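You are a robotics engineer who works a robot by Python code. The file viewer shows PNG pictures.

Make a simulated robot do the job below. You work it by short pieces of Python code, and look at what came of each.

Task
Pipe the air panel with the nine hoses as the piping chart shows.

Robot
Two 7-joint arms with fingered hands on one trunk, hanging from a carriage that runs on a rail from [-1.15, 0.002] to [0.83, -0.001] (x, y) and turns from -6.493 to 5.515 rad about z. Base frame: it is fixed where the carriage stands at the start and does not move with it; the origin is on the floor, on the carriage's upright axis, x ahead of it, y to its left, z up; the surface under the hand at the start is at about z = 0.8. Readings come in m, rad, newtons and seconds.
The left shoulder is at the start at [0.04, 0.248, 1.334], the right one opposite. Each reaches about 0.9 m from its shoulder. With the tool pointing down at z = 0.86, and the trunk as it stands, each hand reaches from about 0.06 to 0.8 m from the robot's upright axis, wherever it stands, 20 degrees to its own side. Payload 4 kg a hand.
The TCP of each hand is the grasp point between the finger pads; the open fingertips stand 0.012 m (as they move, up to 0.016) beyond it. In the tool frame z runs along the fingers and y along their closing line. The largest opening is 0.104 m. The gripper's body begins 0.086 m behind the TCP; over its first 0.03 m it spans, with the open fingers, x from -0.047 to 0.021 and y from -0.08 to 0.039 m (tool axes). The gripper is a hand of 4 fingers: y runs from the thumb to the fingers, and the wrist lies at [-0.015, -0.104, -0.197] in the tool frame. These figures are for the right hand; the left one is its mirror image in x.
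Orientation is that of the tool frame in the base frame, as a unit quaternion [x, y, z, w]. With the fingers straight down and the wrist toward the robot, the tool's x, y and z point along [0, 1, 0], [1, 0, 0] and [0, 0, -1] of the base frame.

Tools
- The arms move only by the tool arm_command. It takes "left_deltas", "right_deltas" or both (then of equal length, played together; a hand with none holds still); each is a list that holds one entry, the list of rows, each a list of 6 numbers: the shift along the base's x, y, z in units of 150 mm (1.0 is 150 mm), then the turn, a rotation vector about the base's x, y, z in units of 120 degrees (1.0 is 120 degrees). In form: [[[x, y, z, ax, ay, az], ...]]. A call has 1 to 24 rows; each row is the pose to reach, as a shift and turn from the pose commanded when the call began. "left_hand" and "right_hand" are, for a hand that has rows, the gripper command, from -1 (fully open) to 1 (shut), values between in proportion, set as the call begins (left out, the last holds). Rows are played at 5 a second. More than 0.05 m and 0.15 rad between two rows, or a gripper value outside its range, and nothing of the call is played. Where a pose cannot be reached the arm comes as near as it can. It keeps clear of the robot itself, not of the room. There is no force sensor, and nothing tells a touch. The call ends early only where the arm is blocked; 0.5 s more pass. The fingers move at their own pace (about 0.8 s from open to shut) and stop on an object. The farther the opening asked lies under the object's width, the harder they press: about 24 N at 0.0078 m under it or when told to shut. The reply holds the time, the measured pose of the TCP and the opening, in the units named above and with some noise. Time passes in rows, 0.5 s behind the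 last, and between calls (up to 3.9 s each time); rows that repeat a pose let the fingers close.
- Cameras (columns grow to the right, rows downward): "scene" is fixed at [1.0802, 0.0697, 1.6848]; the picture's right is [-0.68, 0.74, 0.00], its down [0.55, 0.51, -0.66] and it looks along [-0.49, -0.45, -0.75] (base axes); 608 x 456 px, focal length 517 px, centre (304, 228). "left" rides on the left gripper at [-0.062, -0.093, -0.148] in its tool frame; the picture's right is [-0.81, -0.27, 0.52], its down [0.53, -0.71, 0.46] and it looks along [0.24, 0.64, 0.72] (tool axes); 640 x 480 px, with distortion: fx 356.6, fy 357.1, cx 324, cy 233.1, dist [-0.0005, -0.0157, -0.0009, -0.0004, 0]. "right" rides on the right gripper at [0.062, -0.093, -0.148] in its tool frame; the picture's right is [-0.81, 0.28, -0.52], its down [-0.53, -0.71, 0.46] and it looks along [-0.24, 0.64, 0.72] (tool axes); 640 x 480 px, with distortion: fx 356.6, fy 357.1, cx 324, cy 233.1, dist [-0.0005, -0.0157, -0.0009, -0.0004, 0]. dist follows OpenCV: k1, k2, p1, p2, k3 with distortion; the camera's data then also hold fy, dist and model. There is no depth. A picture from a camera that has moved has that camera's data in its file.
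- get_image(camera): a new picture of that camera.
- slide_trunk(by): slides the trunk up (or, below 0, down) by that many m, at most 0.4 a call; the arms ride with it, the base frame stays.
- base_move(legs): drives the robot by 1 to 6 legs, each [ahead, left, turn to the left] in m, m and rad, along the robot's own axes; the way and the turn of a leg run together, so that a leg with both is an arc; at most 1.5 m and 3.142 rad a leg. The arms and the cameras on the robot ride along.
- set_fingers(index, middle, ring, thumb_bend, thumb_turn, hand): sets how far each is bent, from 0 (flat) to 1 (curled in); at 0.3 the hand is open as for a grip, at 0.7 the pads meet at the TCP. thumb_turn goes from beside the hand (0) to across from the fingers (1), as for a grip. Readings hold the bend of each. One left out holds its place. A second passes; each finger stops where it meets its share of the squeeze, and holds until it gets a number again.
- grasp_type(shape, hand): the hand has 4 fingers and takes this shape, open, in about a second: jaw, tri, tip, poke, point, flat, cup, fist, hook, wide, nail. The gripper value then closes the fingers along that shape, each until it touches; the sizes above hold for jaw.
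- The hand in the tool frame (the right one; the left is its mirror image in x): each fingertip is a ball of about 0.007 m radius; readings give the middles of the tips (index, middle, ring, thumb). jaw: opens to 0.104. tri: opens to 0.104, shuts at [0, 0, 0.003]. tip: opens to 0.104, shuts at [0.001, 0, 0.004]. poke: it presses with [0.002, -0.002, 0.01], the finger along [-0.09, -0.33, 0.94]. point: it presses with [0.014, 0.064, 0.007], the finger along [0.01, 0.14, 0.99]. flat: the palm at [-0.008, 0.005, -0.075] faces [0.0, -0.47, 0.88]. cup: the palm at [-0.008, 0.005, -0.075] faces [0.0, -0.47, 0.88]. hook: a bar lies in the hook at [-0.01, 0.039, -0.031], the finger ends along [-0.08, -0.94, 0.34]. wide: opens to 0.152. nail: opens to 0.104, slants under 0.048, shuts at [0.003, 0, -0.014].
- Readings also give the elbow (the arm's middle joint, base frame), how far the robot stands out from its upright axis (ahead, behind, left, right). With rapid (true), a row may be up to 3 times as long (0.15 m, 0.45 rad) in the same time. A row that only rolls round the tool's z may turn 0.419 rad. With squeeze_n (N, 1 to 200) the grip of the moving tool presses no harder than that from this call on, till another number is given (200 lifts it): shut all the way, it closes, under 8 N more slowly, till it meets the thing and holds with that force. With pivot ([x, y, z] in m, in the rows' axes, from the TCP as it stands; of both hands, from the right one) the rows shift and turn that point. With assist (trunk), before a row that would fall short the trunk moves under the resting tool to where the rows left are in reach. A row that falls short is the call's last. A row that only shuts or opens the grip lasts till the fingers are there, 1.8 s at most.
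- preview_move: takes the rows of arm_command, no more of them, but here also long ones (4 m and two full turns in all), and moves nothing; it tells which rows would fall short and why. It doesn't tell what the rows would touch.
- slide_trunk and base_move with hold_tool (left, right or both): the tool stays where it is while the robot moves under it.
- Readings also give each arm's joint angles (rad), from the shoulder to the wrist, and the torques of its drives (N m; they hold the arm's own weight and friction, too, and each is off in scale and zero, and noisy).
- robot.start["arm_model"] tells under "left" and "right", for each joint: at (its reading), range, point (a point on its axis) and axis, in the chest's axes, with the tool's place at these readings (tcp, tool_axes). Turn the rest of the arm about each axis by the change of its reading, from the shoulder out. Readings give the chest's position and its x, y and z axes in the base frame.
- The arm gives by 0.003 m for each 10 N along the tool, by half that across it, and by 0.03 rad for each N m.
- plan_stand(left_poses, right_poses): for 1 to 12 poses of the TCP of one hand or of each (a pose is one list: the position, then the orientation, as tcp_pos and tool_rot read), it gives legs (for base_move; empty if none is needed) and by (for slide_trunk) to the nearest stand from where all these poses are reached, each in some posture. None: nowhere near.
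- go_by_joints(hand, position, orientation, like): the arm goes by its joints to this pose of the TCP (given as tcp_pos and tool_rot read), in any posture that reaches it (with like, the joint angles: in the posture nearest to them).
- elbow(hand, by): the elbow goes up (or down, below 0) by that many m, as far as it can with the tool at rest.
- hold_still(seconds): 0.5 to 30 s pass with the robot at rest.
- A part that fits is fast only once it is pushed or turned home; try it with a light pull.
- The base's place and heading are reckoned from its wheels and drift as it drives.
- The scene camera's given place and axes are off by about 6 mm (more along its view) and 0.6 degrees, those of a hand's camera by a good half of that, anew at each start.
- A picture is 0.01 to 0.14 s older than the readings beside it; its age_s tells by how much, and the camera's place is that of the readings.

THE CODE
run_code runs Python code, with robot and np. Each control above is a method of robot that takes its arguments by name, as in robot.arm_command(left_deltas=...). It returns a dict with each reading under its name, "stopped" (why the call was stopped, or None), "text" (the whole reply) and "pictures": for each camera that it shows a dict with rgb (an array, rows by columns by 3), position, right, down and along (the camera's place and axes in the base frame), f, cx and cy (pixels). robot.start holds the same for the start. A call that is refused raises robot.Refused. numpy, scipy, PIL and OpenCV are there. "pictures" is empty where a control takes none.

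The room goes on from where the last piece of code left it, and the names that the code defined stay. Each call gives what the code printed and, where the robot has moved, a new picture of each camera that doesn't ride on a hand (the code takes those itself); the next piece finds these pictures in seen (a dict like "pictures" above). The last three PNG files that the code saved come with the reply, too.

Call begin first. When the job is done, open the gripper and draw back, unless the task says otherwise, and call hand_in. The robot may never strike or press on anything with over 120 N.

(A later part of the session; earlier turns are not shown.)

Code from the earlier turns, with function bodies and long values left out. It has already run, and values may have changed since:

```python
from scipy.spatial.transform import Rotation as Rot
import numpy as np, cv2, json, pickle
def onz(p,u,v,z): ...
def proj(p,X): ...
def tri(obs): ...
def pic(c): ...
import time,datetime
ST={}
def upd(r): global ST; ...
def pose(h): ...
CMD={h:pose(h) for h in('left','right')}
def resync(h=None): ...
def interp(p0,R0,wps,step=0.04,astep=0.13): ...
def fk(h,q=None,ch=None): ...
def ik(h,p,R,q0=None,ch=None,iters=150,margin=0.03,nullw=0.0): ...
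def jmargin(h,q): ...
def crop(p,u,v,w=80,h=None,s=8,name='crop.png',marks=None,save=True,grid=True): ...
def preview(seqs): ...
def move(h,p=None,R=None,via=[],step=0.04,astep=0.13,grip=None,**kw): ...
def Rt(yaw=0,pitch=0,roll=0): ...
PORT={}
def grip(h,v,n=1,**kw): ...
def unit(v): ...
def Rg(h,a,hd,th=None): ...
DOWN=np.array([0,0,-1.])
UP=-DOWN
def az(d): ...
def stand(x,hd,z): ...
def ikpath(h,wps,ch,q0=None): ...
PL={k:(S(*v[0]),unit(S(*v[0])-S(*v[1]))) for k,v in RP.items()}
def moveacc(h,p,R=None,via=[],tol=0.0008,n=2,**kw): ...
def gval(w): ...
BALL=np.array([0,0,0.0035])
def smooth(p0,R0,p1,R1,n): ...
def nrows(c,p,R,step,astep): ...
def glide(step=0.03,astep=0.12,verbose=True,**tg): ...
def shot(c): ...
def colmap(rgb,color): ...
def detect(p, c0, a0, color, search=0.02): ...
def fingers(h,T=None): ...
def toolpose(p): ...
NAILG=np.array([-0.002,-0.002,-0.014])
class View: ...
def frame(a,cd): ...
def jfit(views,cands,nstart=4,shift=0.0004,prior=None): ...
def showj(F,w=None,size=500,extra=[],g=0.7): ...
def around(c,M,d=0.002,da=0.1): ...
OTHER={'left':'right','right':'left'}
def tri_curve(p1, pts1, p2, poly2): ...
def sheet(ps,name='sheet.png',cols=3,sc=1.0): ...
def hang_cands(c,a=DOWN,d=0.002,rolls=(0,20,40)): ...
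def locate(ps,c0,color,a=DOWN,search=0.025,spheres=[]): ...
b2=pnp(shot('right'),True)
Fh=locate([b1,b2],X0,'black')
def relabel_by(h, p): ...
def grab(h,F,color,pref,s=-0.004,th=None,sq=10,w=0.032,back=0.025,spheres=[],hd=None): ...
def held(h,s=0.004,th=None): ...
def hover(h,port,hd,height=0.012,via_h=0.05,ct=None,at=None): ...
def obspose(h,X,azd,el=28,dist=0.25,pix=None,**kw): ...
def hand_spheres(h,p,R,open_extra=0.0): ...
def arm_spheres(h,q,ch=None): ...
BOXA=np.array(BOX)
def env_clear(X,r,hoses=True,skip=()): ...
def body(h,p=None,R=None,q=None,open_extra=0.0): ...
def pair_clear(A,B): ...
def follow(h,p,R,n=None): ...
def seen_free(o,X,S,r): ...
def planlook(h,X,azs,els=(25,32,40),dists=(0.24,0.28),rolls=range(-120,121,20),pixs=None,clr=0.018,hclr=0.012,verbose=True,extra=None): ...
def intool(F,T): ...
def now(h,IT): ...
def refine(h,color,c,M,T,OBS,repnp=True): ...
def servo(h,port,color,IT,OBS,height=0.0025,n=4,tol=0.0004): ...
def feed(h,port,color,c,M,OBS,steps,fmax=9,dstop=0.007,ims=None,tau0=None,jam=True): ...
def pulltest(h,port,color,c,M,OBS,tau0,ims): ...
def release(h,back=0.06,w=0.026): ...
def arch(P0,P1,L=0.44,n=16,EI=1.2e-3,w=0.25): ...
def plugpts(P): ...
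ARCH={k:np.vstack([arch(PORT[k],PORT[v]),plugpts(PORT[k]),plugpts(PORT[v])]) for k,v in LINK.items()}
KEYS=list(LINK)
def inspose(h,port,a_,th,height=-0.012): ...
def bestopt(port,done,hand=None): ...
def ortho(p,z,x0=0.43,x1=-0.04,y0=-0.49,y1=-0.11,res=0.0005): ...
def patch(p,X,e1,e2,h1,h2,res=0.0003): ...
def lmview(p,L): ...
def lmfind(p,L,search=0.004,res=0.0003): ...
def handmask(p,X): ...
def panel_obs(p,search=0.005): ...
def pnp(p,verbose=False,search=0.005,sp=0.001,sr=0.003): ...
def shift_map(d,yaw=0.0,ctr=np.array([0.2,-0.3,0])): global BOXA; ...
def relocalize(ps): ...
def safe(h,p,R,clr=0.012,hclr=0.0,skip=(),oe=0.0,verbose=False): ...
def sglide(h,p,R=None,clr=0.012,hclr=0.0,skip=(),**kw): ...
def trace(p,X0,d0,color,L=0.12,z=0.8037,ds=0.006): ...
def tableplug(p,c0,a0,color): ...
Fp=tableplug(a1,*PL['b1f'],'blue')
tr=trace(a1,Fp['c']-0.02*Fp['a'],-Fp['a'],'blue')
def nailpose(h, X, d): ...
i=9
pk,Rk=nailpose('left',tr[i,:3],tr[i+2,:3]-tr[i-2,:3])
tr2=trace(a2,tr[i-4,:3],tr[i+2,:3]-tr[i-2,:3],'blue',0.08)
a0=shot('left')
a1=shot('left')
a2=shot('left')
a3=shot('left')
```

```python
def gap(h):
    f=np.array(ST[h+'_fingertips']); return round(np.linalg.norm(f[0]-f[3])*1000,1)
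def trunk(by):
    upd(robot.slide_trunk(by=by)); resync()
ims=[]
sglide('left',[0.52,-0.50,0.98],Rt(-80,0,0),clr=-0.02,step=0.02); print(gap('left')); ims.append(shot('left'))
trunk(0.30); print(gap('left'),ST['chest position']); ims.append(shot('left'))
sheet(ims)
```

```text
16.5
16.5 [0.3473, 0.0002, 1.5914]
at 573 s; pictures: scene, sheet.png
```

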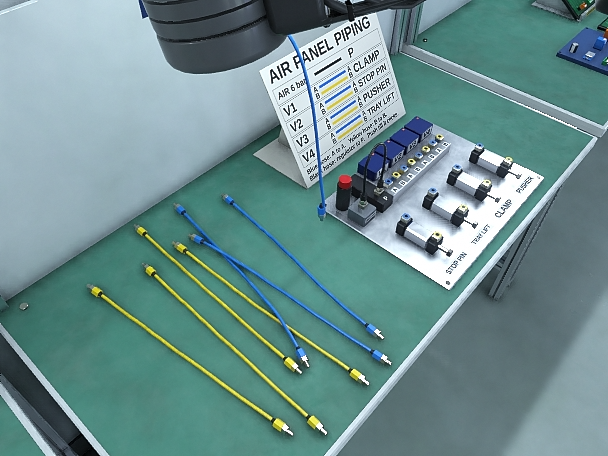

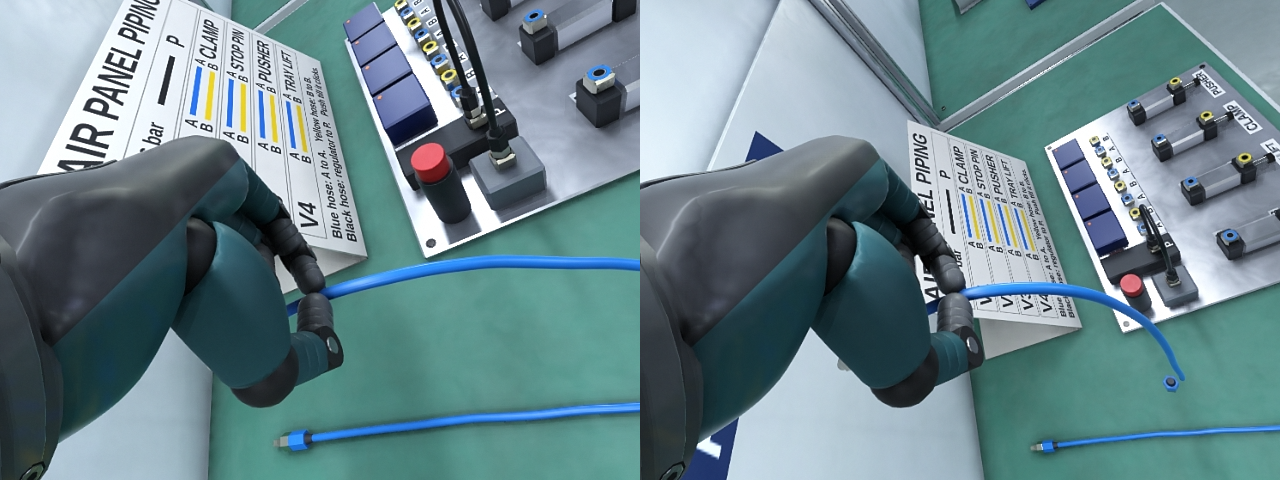

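```python
for p,R in(([0.61,-0.40,1.35],Rt(-35,-30,0)),([0.62,-0.42,1.35],Rt(-40,-45,0))): print(safe('left',p,R),follow('left',np.array(p),R)[-1][2] if follow('left',np.array(p),R) else None)
sglide('left',[0.62,-0.42,1.35],Rt(-40,-45,0),step=0.015,astep=0.06)
X0=np.array([0.53,-0.34,0.98])
sglide('right',[0.15,-0.33,1.12],Rg('right',DOWN,az(-20),55))
sglide('right',X0+[-0.16,0.06,0.08],Rg('right',DOWN,az(0),60),hclr=0.02)
grip('right',gval(0.032),squeeze_n=10)
upd(robot.hold_still(seconds=15)); print(gap('left'))
b1=pnp(shot('right'),True); s1=pic('scene'); sheet([b1,shot('left')])
```

```text
(np.True_, array([0.254, 0.341, 0.377])) [ 2.1556  2.0433 -2.5133  2.4697 -1.9     0.3621  2.982 ]
(np.True_, array([0.253, 0.344, 0.377])) [ 1.2599  1.768  -1.8853  2.2926  0.9312  0.3646  0.2177]
16.5
pnp 2 d [ 0.6  0.4 -0.1  2.5 -1.7 -0.9] rms 0.05
at 605 s; pictures: scene, sheet.png
```

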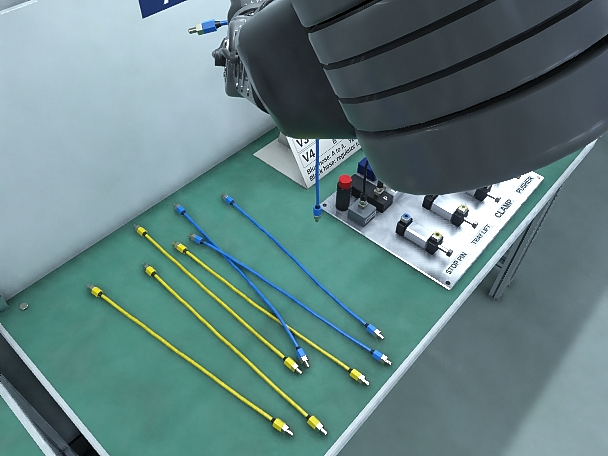

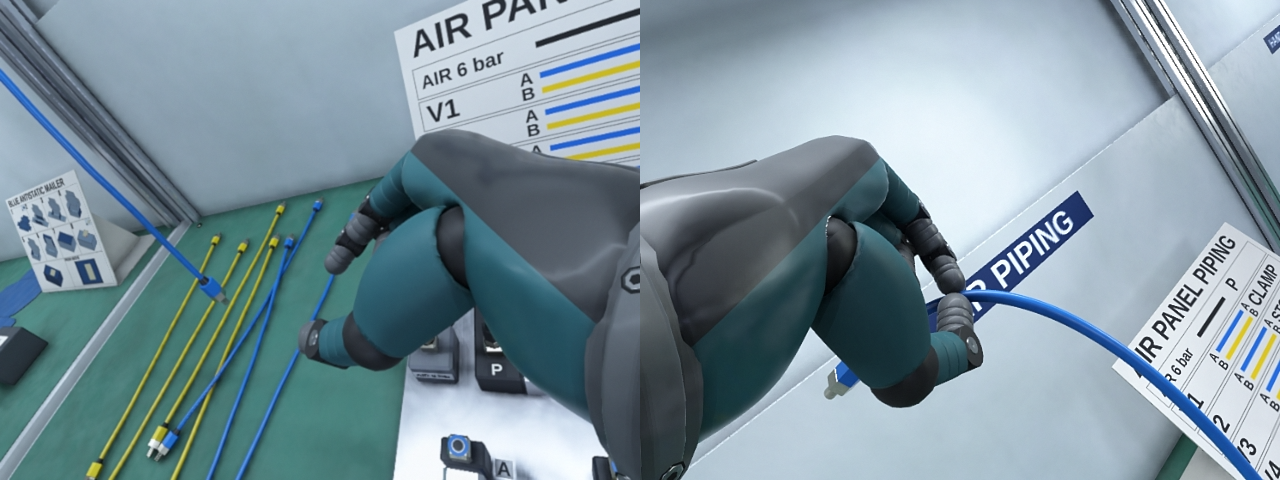

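```python
BOXA=np.vstack([BOXA,[[[1.0,-0.02,1.58],[1.25,0.25,1.9]]]])
X0,e=tri([(b1,211,288),(s1,317,211)]); print(X0,e)
Rr=Rg('right',DOWN,az(-45))
sglide('right',X0-Rr.apply(BALL+[0,0,0.07]),Rr,hclr=0.02); upd(robot.hold_still(seconds=2))
b2=pnp(shot('right'),True)
Fh=locate([b1,b2],X0,'blue')
sheet(showj(Fh)+[b2])
```

```text
[ 0.5753 -0.3576  0.9845] [array([ 0.2, -2.2]), array([0.7, 1. ])]
PREVIEW FAIL right hand would fall short: row 10 (row 10: the arm would meet the robot's body; short by 0.01 m and 0.052 rad; the last pose is in reach with the trunk moved by -0.05 m; with assist the robot looks for a place from which the rows are in reach)
right fingertips at the last pose, as now bent (base frame): [[0.526, -0.341, 1.037], [0.517, -0.293, 1.069], [0.507, -0.279, 1.064], [0.558, -0.308, 1.037]]
Traceback (most recent call last):
  File "code92", line 5, in <module>
    sglide('right',X0-Rr.apply(BALL+[0,0,0.07]),Rr,hclr=0.02); upd(robot.hold_still(seconds=2))
    ~~~~~~^^^^^^^^^^^^^^^^^^^^^^^^^^^^^^^^^^^^^^^^^^^^^^^^^^^
  File "code86", line 52, in sglide
    kw.setdefault('verbose',False); glide(**{h:(p,R)},**kw)
                                    ~~~~~^^^^^^^^^^^^^^^^^^
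  File "code32", line 11, in glide
    return go({h:smooth(*CMD[h],*v,n) for h,v in tg.items()},verbose=verbose)
  File "code9", line 12, in go
    print('PREVIEW FAIL',t); raise RuntimeError('preview')
                             ^^^^^^^^^^^^^^^^^^^^^^^^^^^^^
RuntimeError: preview
at 605 s; pictures: scene
```

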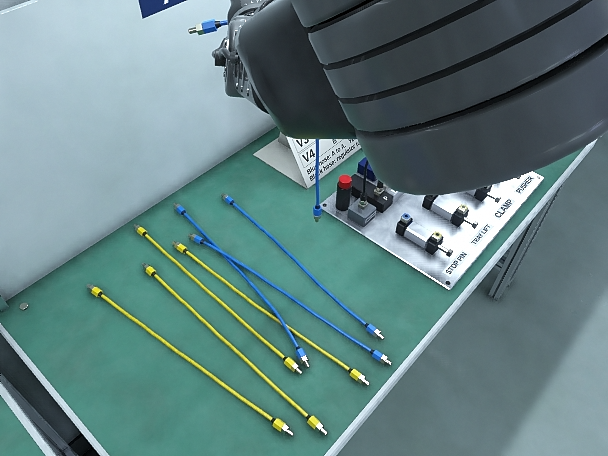

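```python
def base(dx,hold=None):
    hd=ST['robot x, y, heading'][2]
    leg=[float(dx*np.cos(hd)),float(-dx*np.sin(hd)),0.0]
    upd(robot.base_move(legs=[leg],**({'hold_tool':hold} if hold else {}))); resync(); print('base',ST['chest position'],ST['robot x, y, heading'])
base(0.12,'both'); print(gap('left'),ST['left_joint angles'])
upd(robot.hold_still(seconds=8))
b1=shot('right')
sglide('right',X0-Rr.apply(BALL+[0,0,0.07]),Rr,hclr=0.02); upd(robot.hold_still(seconds=2))
b2=shot('right'); relocalize([b1,b2]); b1,b2=pnp(b1,True),pnp(b2,True)
Fh=locate([b1,b2],X0,'blue')
sheet(showj(Fh)+[b2])
```

```text
base [0.4666, 0.0001, 1.5966] [0.4674, -0.0008, -1.565]
16.5 [1.133, 1.475, -1.81, 2.423, 2.004, 0.431, -0.901]
reloc 2 [ 0.3 -0.1  0. ] rms 0.06
reloc 2 [ 0. -0.  0.] rms 0.06
pnp 2 d [ 0.  -0.2 -0.3  0.4 -0.2 -0.2] rms 0.04
locate [ 0.5713 -0.3534  0.9857] [ 0.008 -0.03  -1.   ] corner az 55 col [0.84, 0.78] res 1.1 [np.float64(0.141), np.float64(0.149)]
at 622 s; pictures: scene, sheet.png
```

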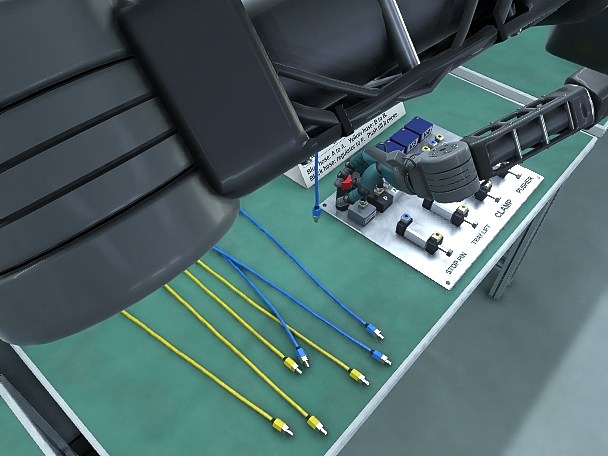

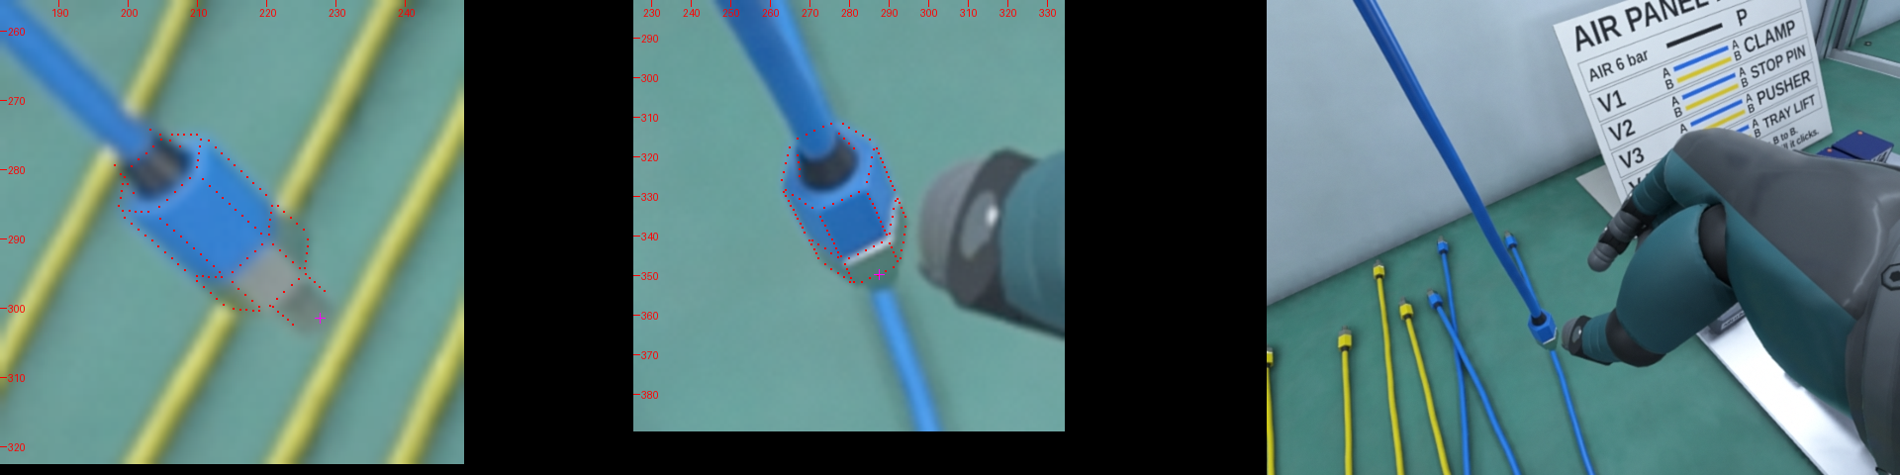

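```python
print(ST['left_elbow'])
BOXA[2,1,2]=0.8725; BOXA[2,1,1]=-0.4025; BOXA[3,1,2]=0.841
for i,k in enumerate(KEYS):
    if i not in(0,1,3,5,7): continue
    out=[]
    for a_ in(10,25,40,55):
        for th in(30,42):
            p,R=inspose('right',k,a_,th); X,r=hand_spheres('right',p,R,0.004); d,_=env_clear(X,r,False); d[[0,13]]=9
            H=np.vstack([ARCH[j] for j in KEYS[:i]+['K']]); dh=(np.linalg.norm(X[:,None]-H[None],axis=2)-r[:,None]-.0035).min()
            out.append(f'{a_}/{th}:{d.min()*1000:.0f},{dh*1000:.0f}')
    print(k,' '.join(out))
for k in('V1A','V4B'):
  for hd in(-90,-70):
    for dx in(-0.15,-0.05,0.05,0.15):
        ch=stand(PORT[k][0]+dx,hd,1.45); p,R=inspose('right',k,45,35)
        Q,e=ikpath('right',[(p+[0.1,0.05,0.15],Rg('right',DOWN,az(-40))),(p+[0,0,0.1],R),(p,R)],ch)
        print(k,hd,dx,round(e,3),Q[-1].round(2),jmargin('right',Q[-1]).min().round(2),fk('right',Q[-1],ch)[2][3].round(2))
```

```text
[1.0362, -0.0917, 1.5633]
V1A 10/30:3,25 10/42:1,25 25/30:3,20 25/42:1,20 40/30:3,15 40/42:1,15 55/30:7,10 55/42:1,10
V1B 10/30:3,-22 10/42:1,-8 25/30:3,-5 25/42:1,-2 40/30:3,-2 40/42:1,10 55/30:5,6 55/42:1,5
V2B 10/30:3,-16 10/42:0,7 25/30:3,1 25/42:0,16 40/30:3,11 40/42:0,11 55/30:5,6 55/42:0,5
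V3B 10/30:3,-9 10/42:0,-7 25/30:3,-3 25/42:0,2 40/30:3,1 40/42:0,11 55/30:4,6 55/42:0,5
V4B 10/30:2,-8 10/42:1,21 25/30:2,14 25/42:1,16 40/30:2,11 40/42:0,11 55/30:4,6 55/42:0,5
V1A -90 -0.15 0.0 [ 0.63  0.2  -1.46  1.17  1.38 -0.41  0.01] 0.6 [-0.15 -0.23  1.19]
V1A -90 -0.05 0.0 [ 0.58  0.45 -1.4   1.35  1.54 -0.44 -0.18] 0.86 [-0.13 -0.21  1.2 ]
V1A -90 0.05 0.0 [ 0.53  0.67 -1.33  1.43  1.79 -0.5  -0.47] 1.07 [-0.09 -0.18  1.22]
V1A -90 0.15 0.0 [ 1.    0.81 -2.04  1.42 -0.18  0.4   1.81] 0.53 [-0.03 -0.24  1.31]
V1A -70 -0.15 0.0 [ 0.51  0.57 -1.36  1.47  0.88 -0.28  0.63] 0.97 [-0.17 -0.31  1.2 ]
V1A -70 -0.05 0.0 [ 0.58  0.83 -1.54  1.61  1.07 -0.1   0.52] 0.9 [-0.14 -0.32  1.25]
V1A -70 0.05 0.0 [ 0.77  1.02 -1.87  1.66  0.64  0.14  1.03] 0.7 [-0.09 -0.33  1.31]
V1A -70 0.15 0.0 [ 0.06  1.17 -1.03  1.63 -0.55  0.36  1.95] 0.89 [-0.05 -0.24  1.3 ]
V4B -90 -0.15 0.0 [ 0.63  0.19 -1.46  1.15  1.4  -0.41 -0.01] 0.6 [-0.37 -0.23  1.19]
V4B -90 -0.05 0.0 [ 0.58  0.45 -1.4   1.34  1.55 -0.45 -0.19] 0.85 [-0.35 -0.21  1.2 ]
V4B -90 0.05 0.0 [ 0.53  0.66 -1.32  1.42  1.79 -0.51 -0.48] 1.06 [-0.32 -0.19  1.22]
V4B -90 0.15 0.0 [ 0.99  0.81 -2.01  1.41 -0.23  0.41  1.85] 0.56 [-0.26 -0.24  1.3 ]
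V4B -70 -0.15 0.0 [ 0.52  0.57 -1.37  1.47  0.9  -0.27  0.62] 0.97 [-0.4  -0.31  1.2 ]
V4B -70 -0.05 0.0 [ 0.6   0.83 -1.56  1.61  1.11 -0.1   0.5 ] 0.91 [-0.37 -0.33  1.25]
V4B -70 0.05 0.0 [ 0.78  1.02 -1.88  1.66  0.64  0.14  1.04] 0.69 [-0.31 -0.33  1.31]
V4B -70 0.15 0.0 [ 0.08  1.17 -1.06  1.62 -0.53  0.36  1.94] 0.9 [-0.27 -0.25  1.3 ]
at 622 s; pictures: none, as the robot has not moved
```

```python
TH=38
def hang_grab(X0,color,pref,wait=14,search=0.04):
    # right hand: side view, steep view, then pinch
    sglide('right',X0+[-0.13,0.0,0.05],Rg('right',DOWN,az(5),58),hclr=0.01)
    if abs(ST['right_opening']-0.032)>0.004: grip('right',gval(0.032),squeeze_n=10)
    upd(robot.hold_still(seconds=wait))
    b1=shot('right'); X1,cs=detect(b1,X0,DOWN,color,search); print('first',X1,round(cs,2))
    Rr=Rg('right',DOWN,az(-55),48)
    sglide('right',X1-Rr.apply(BALL+[0,0,0.085]),Rr,hclr=0.01); upd(robot.hold_still(seconds=2))
    b2=shot('right'); return locate([b1,b2],X1,color,search=search)
sglide('right',[0.44,-0.30,1.08],Rr,hclr=0.01)
sglide('left',[0.63,-0.46,1.34],Rt(20,-35,0),step=0.015,astep=0.06); print(gap('left'),ST['left_elbow'],ST['left_joint angles'])
def hang_guess():
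    t,R=pose('left'); e=R.apply([-1,0,0]); return t+R.apply(NAILG)+0.065*unit(np.r_[e[:2],0])+[0,0,-0.375]
Fh=hang_grab(hang_guess(),'blue',-60)
sheet(showj(Fh)+[Fh['views'][0].p])
```

```text
Traceback (most recent call last):
  File "code95", line 13, in <module>
    sglide('left',[0.63,-0.46,1.34],Rt(20,-35,0),step=0.015,astep=0.06); print(gap('left'),ST['left_elbow'],ST['left_joint angles'])
    ~~~~~~^^^^^^^^^^^^^^^^^^^^^^^^^^^^^^^^^^^^^^^^^^^^^^^^^^^^^^^^^^^^^
  File "code86", line 51, in sglide
    if not ok: raise RuntimeError(f'unsafe {h} {m}')
               ^^^^^^^^^^^^^^^^^^^^^^^^^^^^^^^^^^^^^
RuntimeError: unsafe left ik
at 624 s; pictures: scene
```

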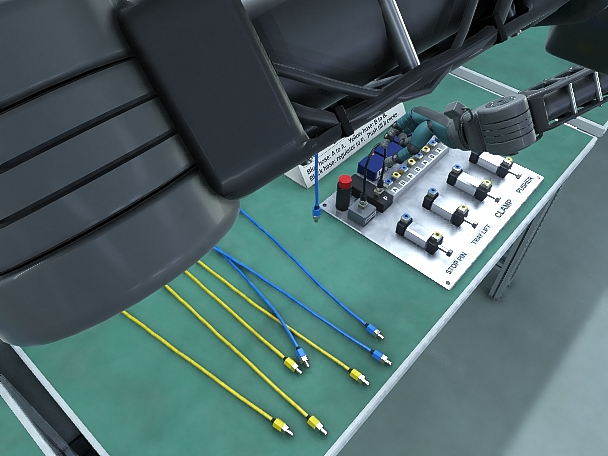

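```python
print(ST['left_joint angles'],pose('left')[0])
for p in([0.63,-0.46,1.34],[0.62,-0.52,1.33],[0.58,-0.50,1.32]):
    for y,pi in((20,-35),(20,-60),(10,-50),(0,-50)):
        R=Rt(y,pi,0); f=follow('left',np.array(p),R); ok,t=preview({'left':smooth(*CMD['left'],p,R,12)})
        print(p,y,pi,None if f is None else f[-1][2].round(2),ok,'' if ok else t[:130])
```

```text
[1.134, 1.477, -1.81, 2.424, 2.005, 0.431, -0.902] [ 0.6211 -0.4204  1.3491]
[0.63, -0.46, 1.34] 20 -35 None False left hand would fall short: row 5, 6, 7, 8 (row 5: joint 4 at its end (1 is at the shoulder); short by 0.001 m and 0.07 rad; anoth
[0.63, -0.46, 1.34] 20 -60 [ 0.45  0.73 -1.33  2.23  2.04  1.71 -1.62] True 
[0.63, -0.46, 1.34] 10 -50 [ 0.67  0.91 -1.47  2.37  2.37  1.62 -1.53] True 
[0.63, -0.46, 1.34] 0 -50 [ 0.76  1.05 -1.56  2.41  2.38  1.41 -1.43] True 
[0.62, -0.52, 1.33] 20 -35 [ 0.66  0.68 -1.18  2.19  2.74  1.7  -1.71] True 
[0.62, -0.52, 1.33] 20 -60 [ 0.54  0.65 -1.3   2.05  2.14  1.64 -1.57] True 
[0.62, -0.52, 1.33] 10 -50 [ 0.74  0.82 -1.43  2.2   2.46  1.53 -1.51] True 
[0.62, -0.52, 1.33] 0 -50 [ 0.82  0.95 -1.52  2.24  2.47  1.32 -1.42] True 
[0.58, -0.5, 1.32] 20 -35 [ 0.57  0.54 -1.17  2.16  2.61  1.75 -1.78] True 
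[0.58, -0.5, 1.32] 20 -60 [ 0.47  0.53 -1.3   2.01  2.04  1.66 -1.63] True 
[0.58, -0.5, 1.32] 10 -50 [ 0.65  0.7  -1.41  2.17  2.37  1.58 -1.58] True 
[0.58, -0.5, 1.32] 0 -50 [ 0.74  0.83 -1.5   2.23  2.41  1.4  -1.49] True
at 624 s; pictures: scene
```

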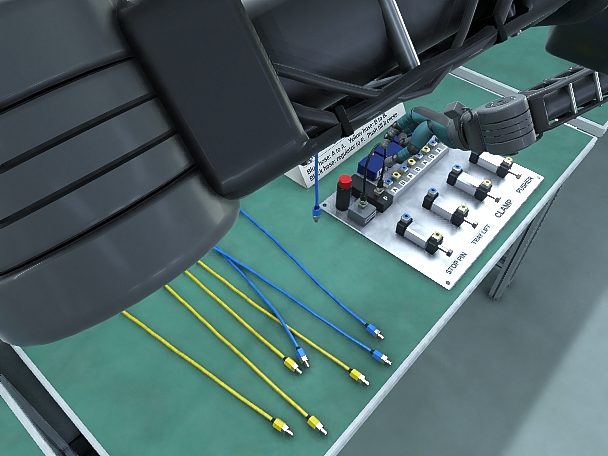

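```python
sglide('left',[0.63,-0.46,1.34],Rt(18,-58,0),step=0.015,astep=0.06); print(gap('left'),ST['left_elbow'],ST['left_joint angles'])
def hang_guess():
    t,R=pose('left'); e=R.apply([-1,0,0]); return t+R.apply(NAILG)+0.065*unit(np.r_[e[:2],0])+[0,0,-0.375]
Fh=hang_grab(hang_guess(),'blue',-60)
sheet(showj(Fh)+[Fh['views'][0].p])
```

```text
16.5 [0.9245, -0.2014, 1.4019] [0.707, 0.784, -1.573, 2.272, 2.208, 1.827, -1.529]
first [ 0.5536 -0.4701  0.9676] 0.81
locate [ 0.5489 -0.4679  0.9718] [ 0.005 -0.    -1.   ] corner az 56 col [0.81, 0.65] res 0.3 [np.float64(0.158), np.float64(0.139)]
at 652 s; pictures: scene, sheet.png
```

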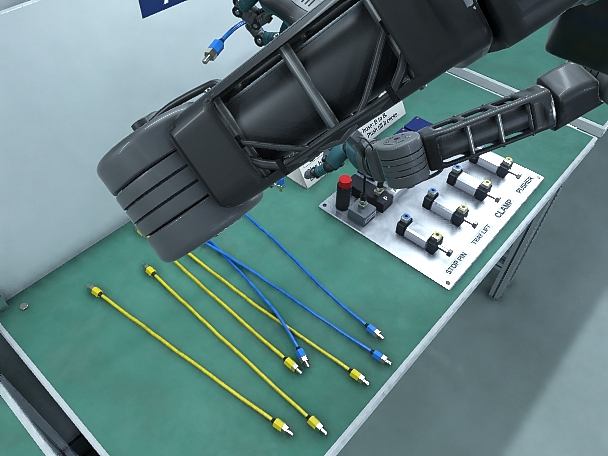

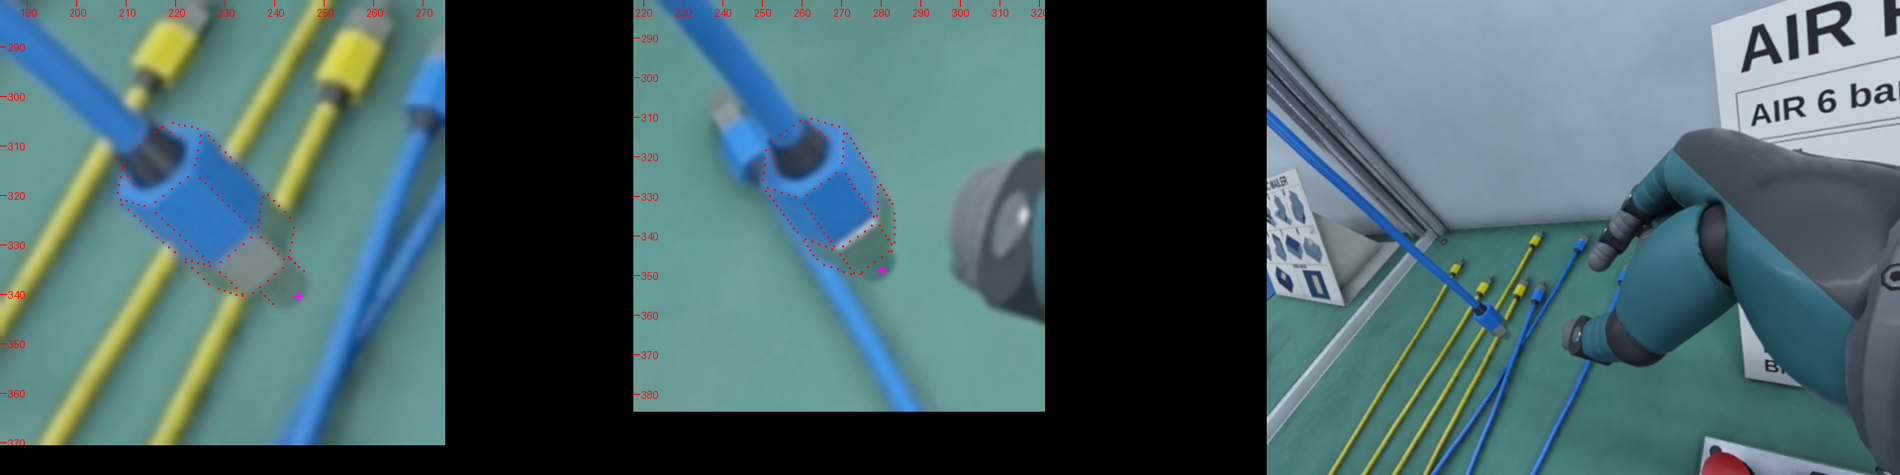

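```python
ims=grab('right',Fh,'blue',-60,s=-0.005)
LOAD={'left':None,'right':None}
_hs=hand_spheres
def hand_spheres(h,p,R,open_extra=0.0):
    X,r=_hs(h,p,R,open_extra)
    if LOAD[h] is not None: X=np.vstack([X,R.apply(LOAD[h][:,:3])+p]); r=np.r_[r,LOAD[h][:,3]]
    return X,r
def tail(h):
    sg=1 if h=='left' else -1
    return np.array([[sg*s,-0.003,-0.012,0.006+0.1*s] for s in(0.03,0.05,0.07,0.085,0.10)])
LOAD['left']=tail('left')
def Rhold(azd,down=20,bank=0):
    # left hand, index side up, fingers toward azimuth azd and 'down' degrees below level
    R=Rg('left',DOWN,az(azd),90-down); return R*Rot.from_euler('z',bank,degrees=True)
pR=CMD['right'][0]+[0,0.02,0.11]
pL=np.array([0.72,-0.44,1.24]); RL=Rhold(205,25,0)
print(safe('right',pR,CMD['right'][1]),safe('left',pL,RL))
glide(right=(pR,None),left=(pL,RL),step=0.015,astep=0.06); print(gap('left'),gap('right'))
sheet(ims+[shot('left'),shot('right')])
```

```text
grab shift [-0.8 -1.1  1.6] col 0.67 [np.float64(0.162)]
closed 0.0089 [0.0008 0.0119 0.0044] [-0.0006 -0.0121  0.003 ] gap 24.1
(np.True_, array([0.176, 0.125, 0.027])) (np.False_, array([0.001, 0.387, 0.116]))
right [ 0.546  -0.4444  1.0885] err [-0.0009  0.0021 -0.002 ] aerr [-0.0007 -0.0007  0.007 ] open 0.007 q [0.33, -0.019, -1.269, 1.368, 2.567, 1.587, -0.531]
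left [ 0.7209 -0.4391  1.2421] err [0.0009 0.0009 0.0021] aerr [0.0032 0.0002 0.004 ] open 0.0 q [0.408, 1.45, -1.292, 2.119, 1.941, 0.478, 0.478]
16.5 23.7
at 666 s; pictures: scene, sheet.png
```

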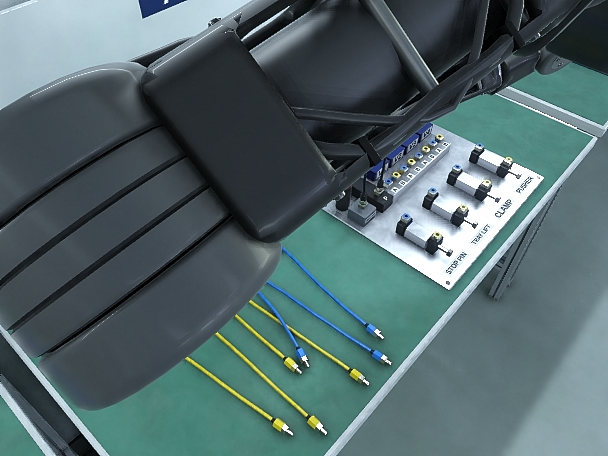

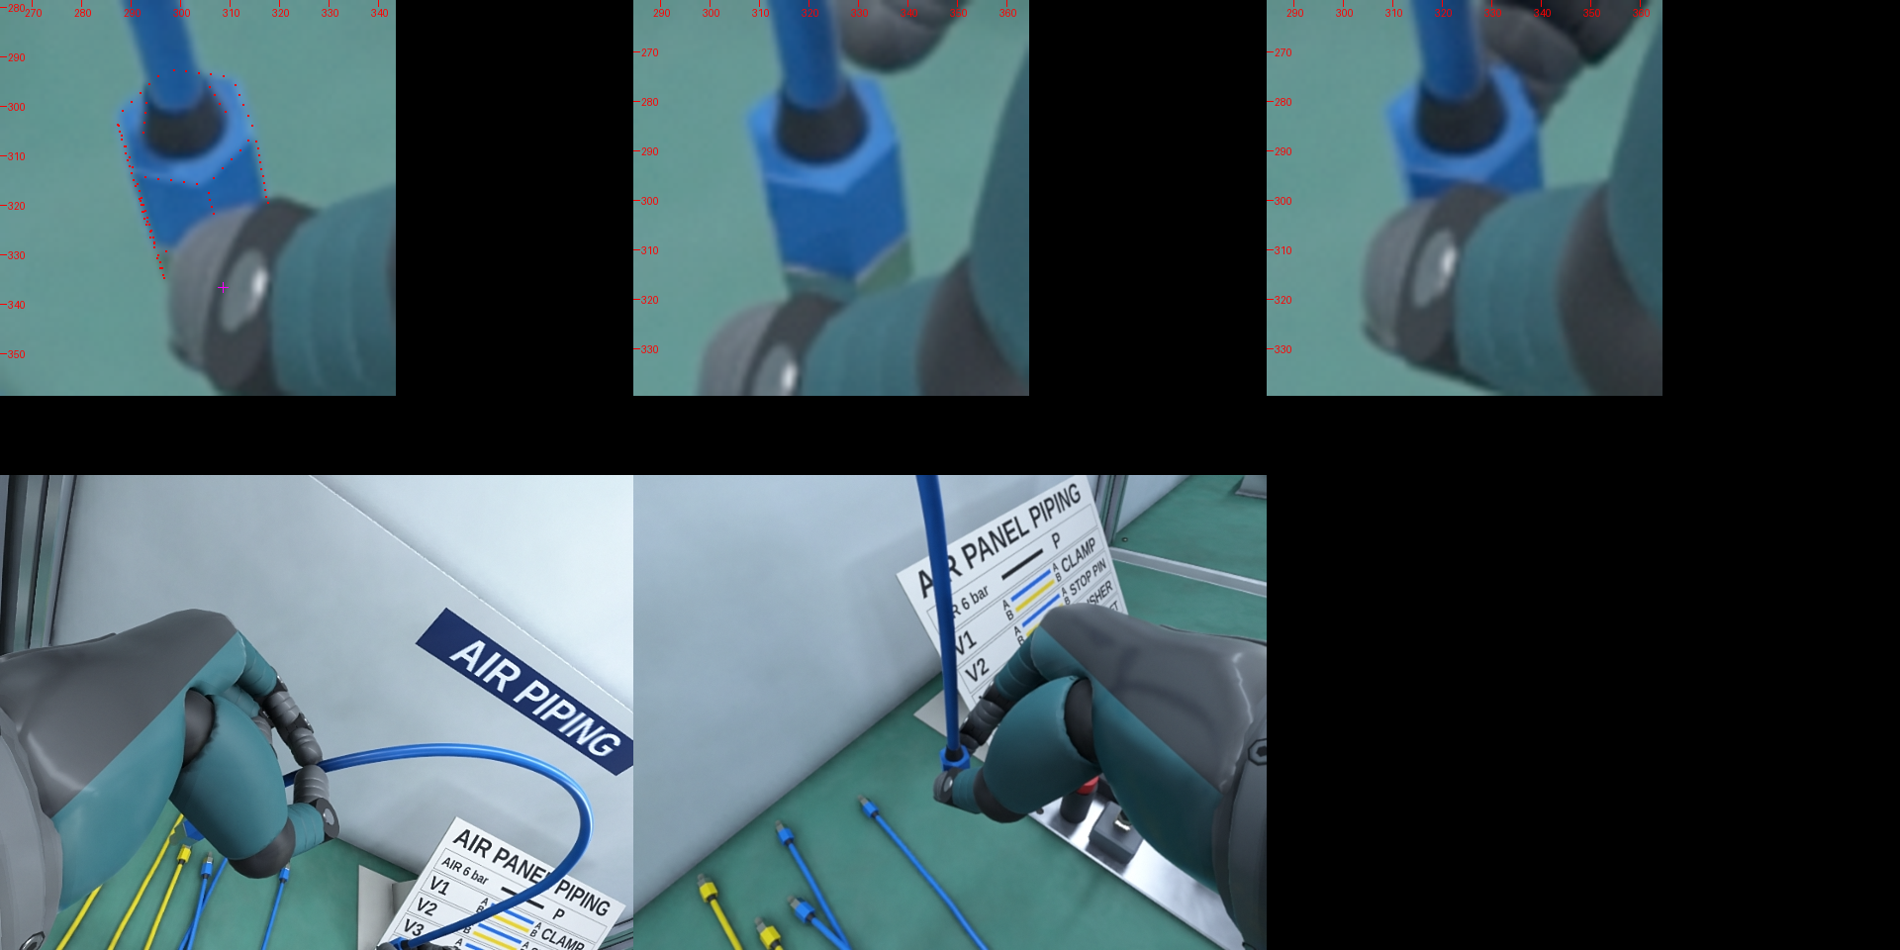

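```python
def sglide2(r=None,l=None,clr=0.012,hclr=0.0,skip=(),step=0.018,astep=0.07,maxd=0.36):
    tg={}
    for h,v in(('right',r),('left',l)):
        if v is not None: tg[h]=(np.array(v[0],float),CMD[h][1] if v[1] is None else v[1])
    n=max(nrows(CMD[h],*v,0.06,0.3) for h,v in tg.items()); q={h:np.array(ST[h+'_joint angles']) for h in CMD}; m=[9,9,9]; dmax=0
    seq={h:smooth(*CMD[h],*tg.get(h,CMD[h]),n) for h in CMD}
    for i in range(n):
        Bd={}
        for h in CMD:
            if h in tg:
                q[h],e=ik(h,*seq[h][i],q[h],iters=12,nullw=0.1,margin=0.02)
                if e>0.003: raise RuntimeError(f'ik {h} {i}/{n} {q[h].round(2)}')
            Bd[h]=body(h,*seq[h][i],q[h])
            if h in tg: d,dh=env_clear(*Bd[h],skip=skip); m=np.minimum(m,[d.min(),dh.min(),9])
        m=np.minimum(m,[9,9,pair_clear(Bd['left'],Bd['right'])]); dmax=max(dmax,np.linalg.norm(seq['left'][i][0]-seq['right'][i][0]))
    if m[0]<clr or m[1]<hclr or m[2]<0.008 or dmax>maxd: raise RuntimeError(f'unsafe {np.round(m,3)} d {dmax:.3f}')
    glide(**tg,step=step,astep=astep,verbose=False); print('moved',np.round(m,3),'gaps',gap('left'),gap('right'))
base(-0.14)
upd(robot.slide_trunk(by=-0.12,hold_tool='both')); resync(); print(gap('left'),gap('right'))
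ct,at=held('right',0.005)
Rv=Rg('right',DOWN,az(42))
sglide2(r=(PORT['V1A']+[-0.02,0,0.22]-Rv.apply(ct),Rg('right',DOWN,az(-10))),l=([0.50,-0.36,1.16],Rhold(200,30)))
sglide2(r=(PORT['V1A']+[-0.015,0,0.10]-Rv.apply(ct),Rv),l=([0.46,-0.30,1.05],Rhold(215,35)),hclr=0.003)
a1=shot('left'); b1=shot('right'); relocalize([a1,b1]); sheet([a1,b1])
```

```text
base [0.3325, -0.0005, 1.5952] [0.3342, 0.0011, -1.563]
16.5 24.4
Traceback (most recent call last):
  File "code99", line 23, in <module>
    sglide2(r=(PORT['V1A']+[-0.02,0,0.22]-Rv.apply(ct),Rg('right',DOWN,az(-10))),l=([0.50,-0.36,1.16],Rhold(200,30)))
    ~~~~~~~^^^^^^^^^^^^^^^^^^^^^^^^^^^^^^^^^^^^^^^^^^^^^^^^^^^^^^^^^^^^^^^^^^^^^^^^^^^^^^^^^^^^^^^^^^^^^^^^^^^^^^^^^^
  File "code99", line 13, in sglide2
    if e>0.003: raise RuntimeError(f'ik {h} {i}/{n} {q[h].round(2)}')
                ^^^^^^^^^^^^^^^^^^^^^^^^^^^^^^^^^^^^^^^^^^^^^^^^^^^^^
RuntimeError: ik right 3/5 [ 0.72  0.93 -1.66  2.28  2.84  1.05 -0.78]
at 671 s; pictures: scene
```

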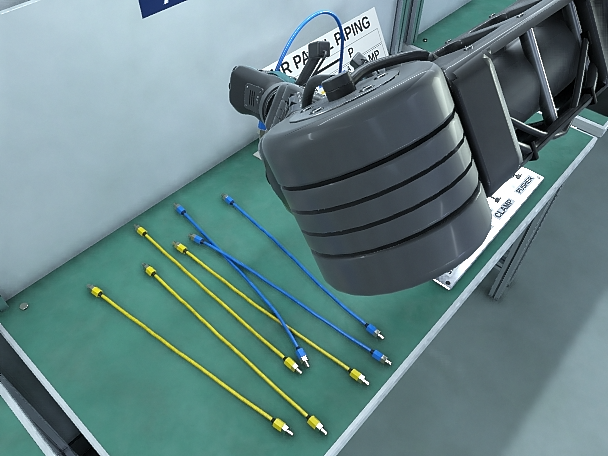

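```python
print(ST['right_joint angles'],ST['left_joint angles'],ST['chest position'],pose('right')[0],pose('left')[0])
for p,a_ in((PORT['V1A']+[-0.02,0,0.22],-10),(PORT['V1A']+[-0.02,-0.04,0.2],20),(PORT['V1A']+[0.0,-0.06,0.2],42),(PORT['V1A']+[0.09,-0.08,0.22],42)):
    R=Rg('right',DOWN,az(a_)); ok,t=preview({'right':smooth(*CMD['right'],p,R,20)}); f=follow('right',p,R)
    print(p,a_,ok,t[:150] if not ok else '',None if f is None else f[-1][2].round(2))
```

```text
[0.384, 0.002, -1.222, 1.686, 2.594, 1.831, -0.742] [0.522, 1.707, -1.178, 2.382, 2.328, 0.384, 0.279] [0.3311, -0.0022, 1.4794] [ 0.4105 -0.4462  1.0898] [ 0.5857 -0.4398  1.2412]
[ 0.2646 -0.3733  1.0743] -10 False right hand would fall short: row 15, 16, 17, 18, 19, 20 (row 15: joint 5 at its end (1 is at the shoulder); short by 0.009 m and 0.07 rad; another pos None
[ 0.2646 -0.4133  1.0543] 20 False right hand would fall short: row 11, 12, 13, 14, 15, 16, 17, 18, 19, 20 (row 11: joint 5 at its end (1 is at the shoulder); short by 0.011 m and 0.105 None
[ 0.2846 -0.4333  1.0543] 42 False right hand would fall short: row 10, 11, 12, 13, 14, 15, 16, 17, 18, 19, 20 (row 10: joint 5 at its end (1 is at the shoulder); short by 0.012 m and 0 None
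[ 0.3746 -0.4533  1.0743] 42 False right hand would fall short: row 10, 11, 12, 13, 14, 15, 16, 17, 18, 19, 20 (row 10: joint 5 at its end (1 is at the shoulder); short by 0.002 m and 0 None
at 671 s; pictures: scene
```

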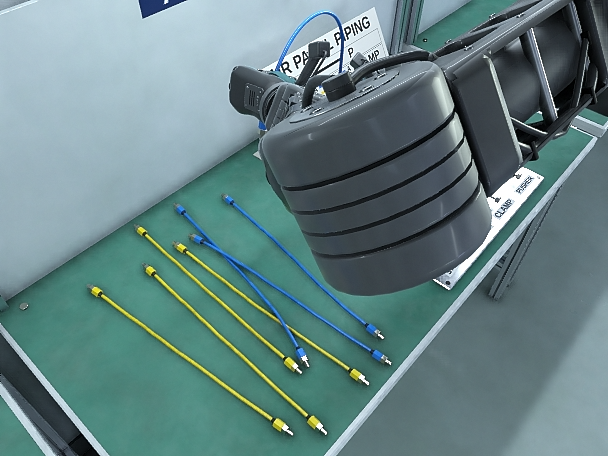

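```python
def follow_seq(h,wps,q=None,clear=True,skip=()):
    q=np.array(ST[h+'_joint angles']) if q is None else q; B=body(OTHER[h]); m=[9,9,9,9]
    for pp,RR in interp(*CMD[h],wps,0.04,0.2):
        q1,e=ik(h,pp,RR,q,iters=10,nullw=0.05,margin=0.02)
        if e>0.002: return None
        q=q1; A=body(h,pp,RR,q); d,dh=env_clear(*A,skip=skip); m=np.minimum(m,[d.min(),dh.min(),pair_clear(A,B),jmargin(h,q).min()])
    return q,m
def smooth_via(c,wps,step,astep):
    out=[]
    for p,R in wps: out+=smooth(*c,p,R,nrows(c,p,R,step,astep)); c=(np.array(p),R)
    return out
def route(h,p,R,tries=150,dp=0.10,da=0.6,clr=0.012,hclr=0.003,skip=(),ok=None,seed=0):
    rng=np.random.default_rng(seed); p=np.array(p,float); p0,R0=CMD[h]; rv=(R*R0.inv()).as_rotvec()
    for k in range(tries):
        if k==0: wps=[(p,R)]
        else:
            t=rng.uniform(0.2,0.8); s=min(1,0.3+k/40)
            wps=[(p0+t*(p-p0)+s*rng.uniform(-dp,dp,3),Rot.from_rotvec(s*rng.uniform(-da,da,3))*Rot.from_rotvec(rv*rng.uniform(0.1,0.9))*R0),(p,R)]
        if ok and not all(ok(*w) for w in wps): continue
        f=follow_seq(h,wps,skip=skip)
        if f is None or f[1][0]<clr or f[1][1]<hclr or f[1][2]<0.01 or f[1][3]<0.04: continue
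        if preview({h:interp(*CMD[h],wps,0.03,0.12)})[0]: print('route',h,k,f[1].round(3),f[0].round(2)); return wps
    raise RuntimeError('no route')
def rglide(h,p,R,step=0.02,astep=0.08,**kw):
    for w in route(h,p,R,**kw): glide(**{h:w},step=step,astep=astep,verbose=False)
t0=time.time()
near=lambda p,R: np.linalg.norm(p-CMD['left'][0])<0.34
wps=route('right',PORT['V1A']+[0.02,-0.02,0.21],Rg('right',DOWN,az(35)),ok=lambda p,R:True,tries=300,da=0.8); print(time.time()-t0)
for p,R in wps: print(p,R.apply(at),R.apply([0,0,1]))
```

```text
route right 3 [0.161 0.054 0.126 0.112] [ 1.5   0.74 -2.3   1.93  2.64  0.04 -0.5 ]
0.2620828151702881
[ 0.3376 -0.4233  1.0657] [ 0.2375 -0.264  -0.9348] [ 0.785  -0.1546 -0.5999]
[ 0.3046 -0.3933  1.0643] [ 0.  0. -1.] [ 0.5043  0.3531 -0.788 ]
at 671 s; pictures: scene
```

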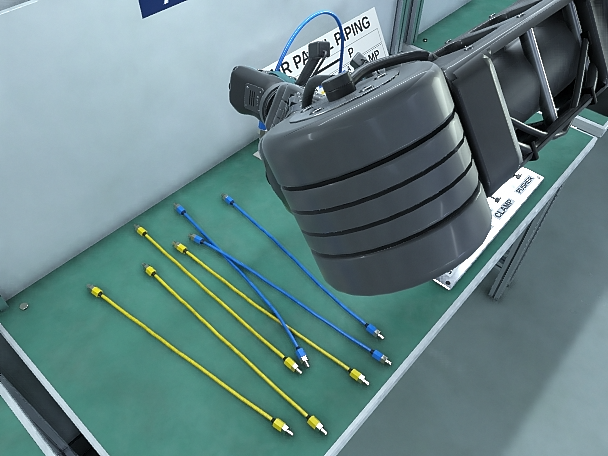

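```python
import inspect
print(CMD['left'][0],CMD['right'][0],[w[0] for w in wps])
sglide2(l=([0.50,-0.36,1.16],Rhold(200,30)))
sheet([shot('scene'),shot('left'),shot('right')])
```

```text
[ 0.5857 -0.4398  1.2412] [ 0.4105 -0.4462  1.0898] [array([ 0.3376, -0.4233,  1.0657]), array([ 0.3046, -0.3933,  1.0643])]
moved [0.072 0.18  0.036] gaps 16.5 22.8
at 675 s; pictures: scene, sheet.png
```

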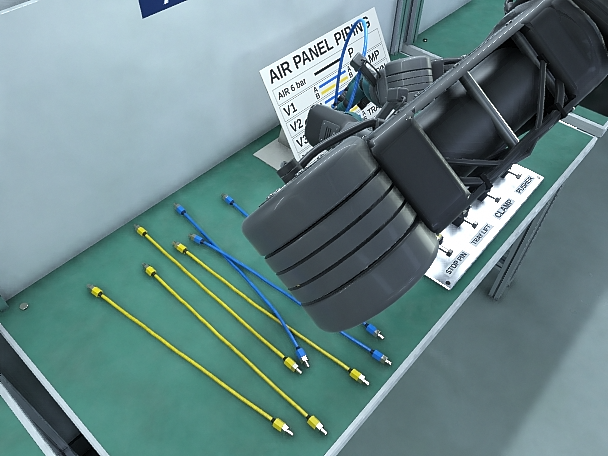

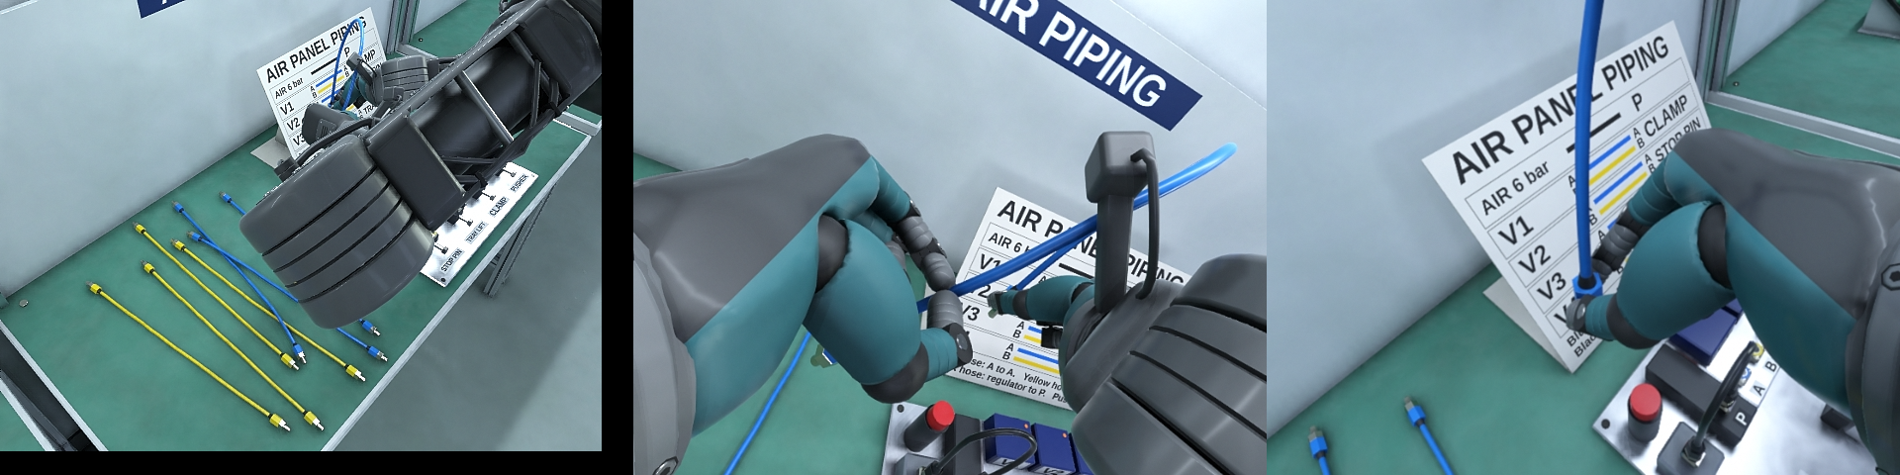

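```python
print(follow_seq('right',wps))
ims=[]
for w in wps:
    glide(right=w,step=0.015,astep=0.07,verbose=False); print(gap('right'),gap('left'),np.round(ST['right_joint angles'],2))
    ims+=[shot('left'),shot('right')]
sheet(ims,cols=2)
```

```text
(array([ 1.505 ,  0.7366, -2.2952,  1.926 ,  2.6359,  0.0435, -0.4961]), array([0.1611, 0.0538, 0.0613, 0.1119]))
21.8 16.5 [ 0.4   0.8  -1.28  1.96  2.42  0.42 -0.78]
22.8 16.5 [ 1.51  0.74 -2.29  1.93  2.88  0.05 -0.74]
at 689 s; pictures: scene, sheet.png
```

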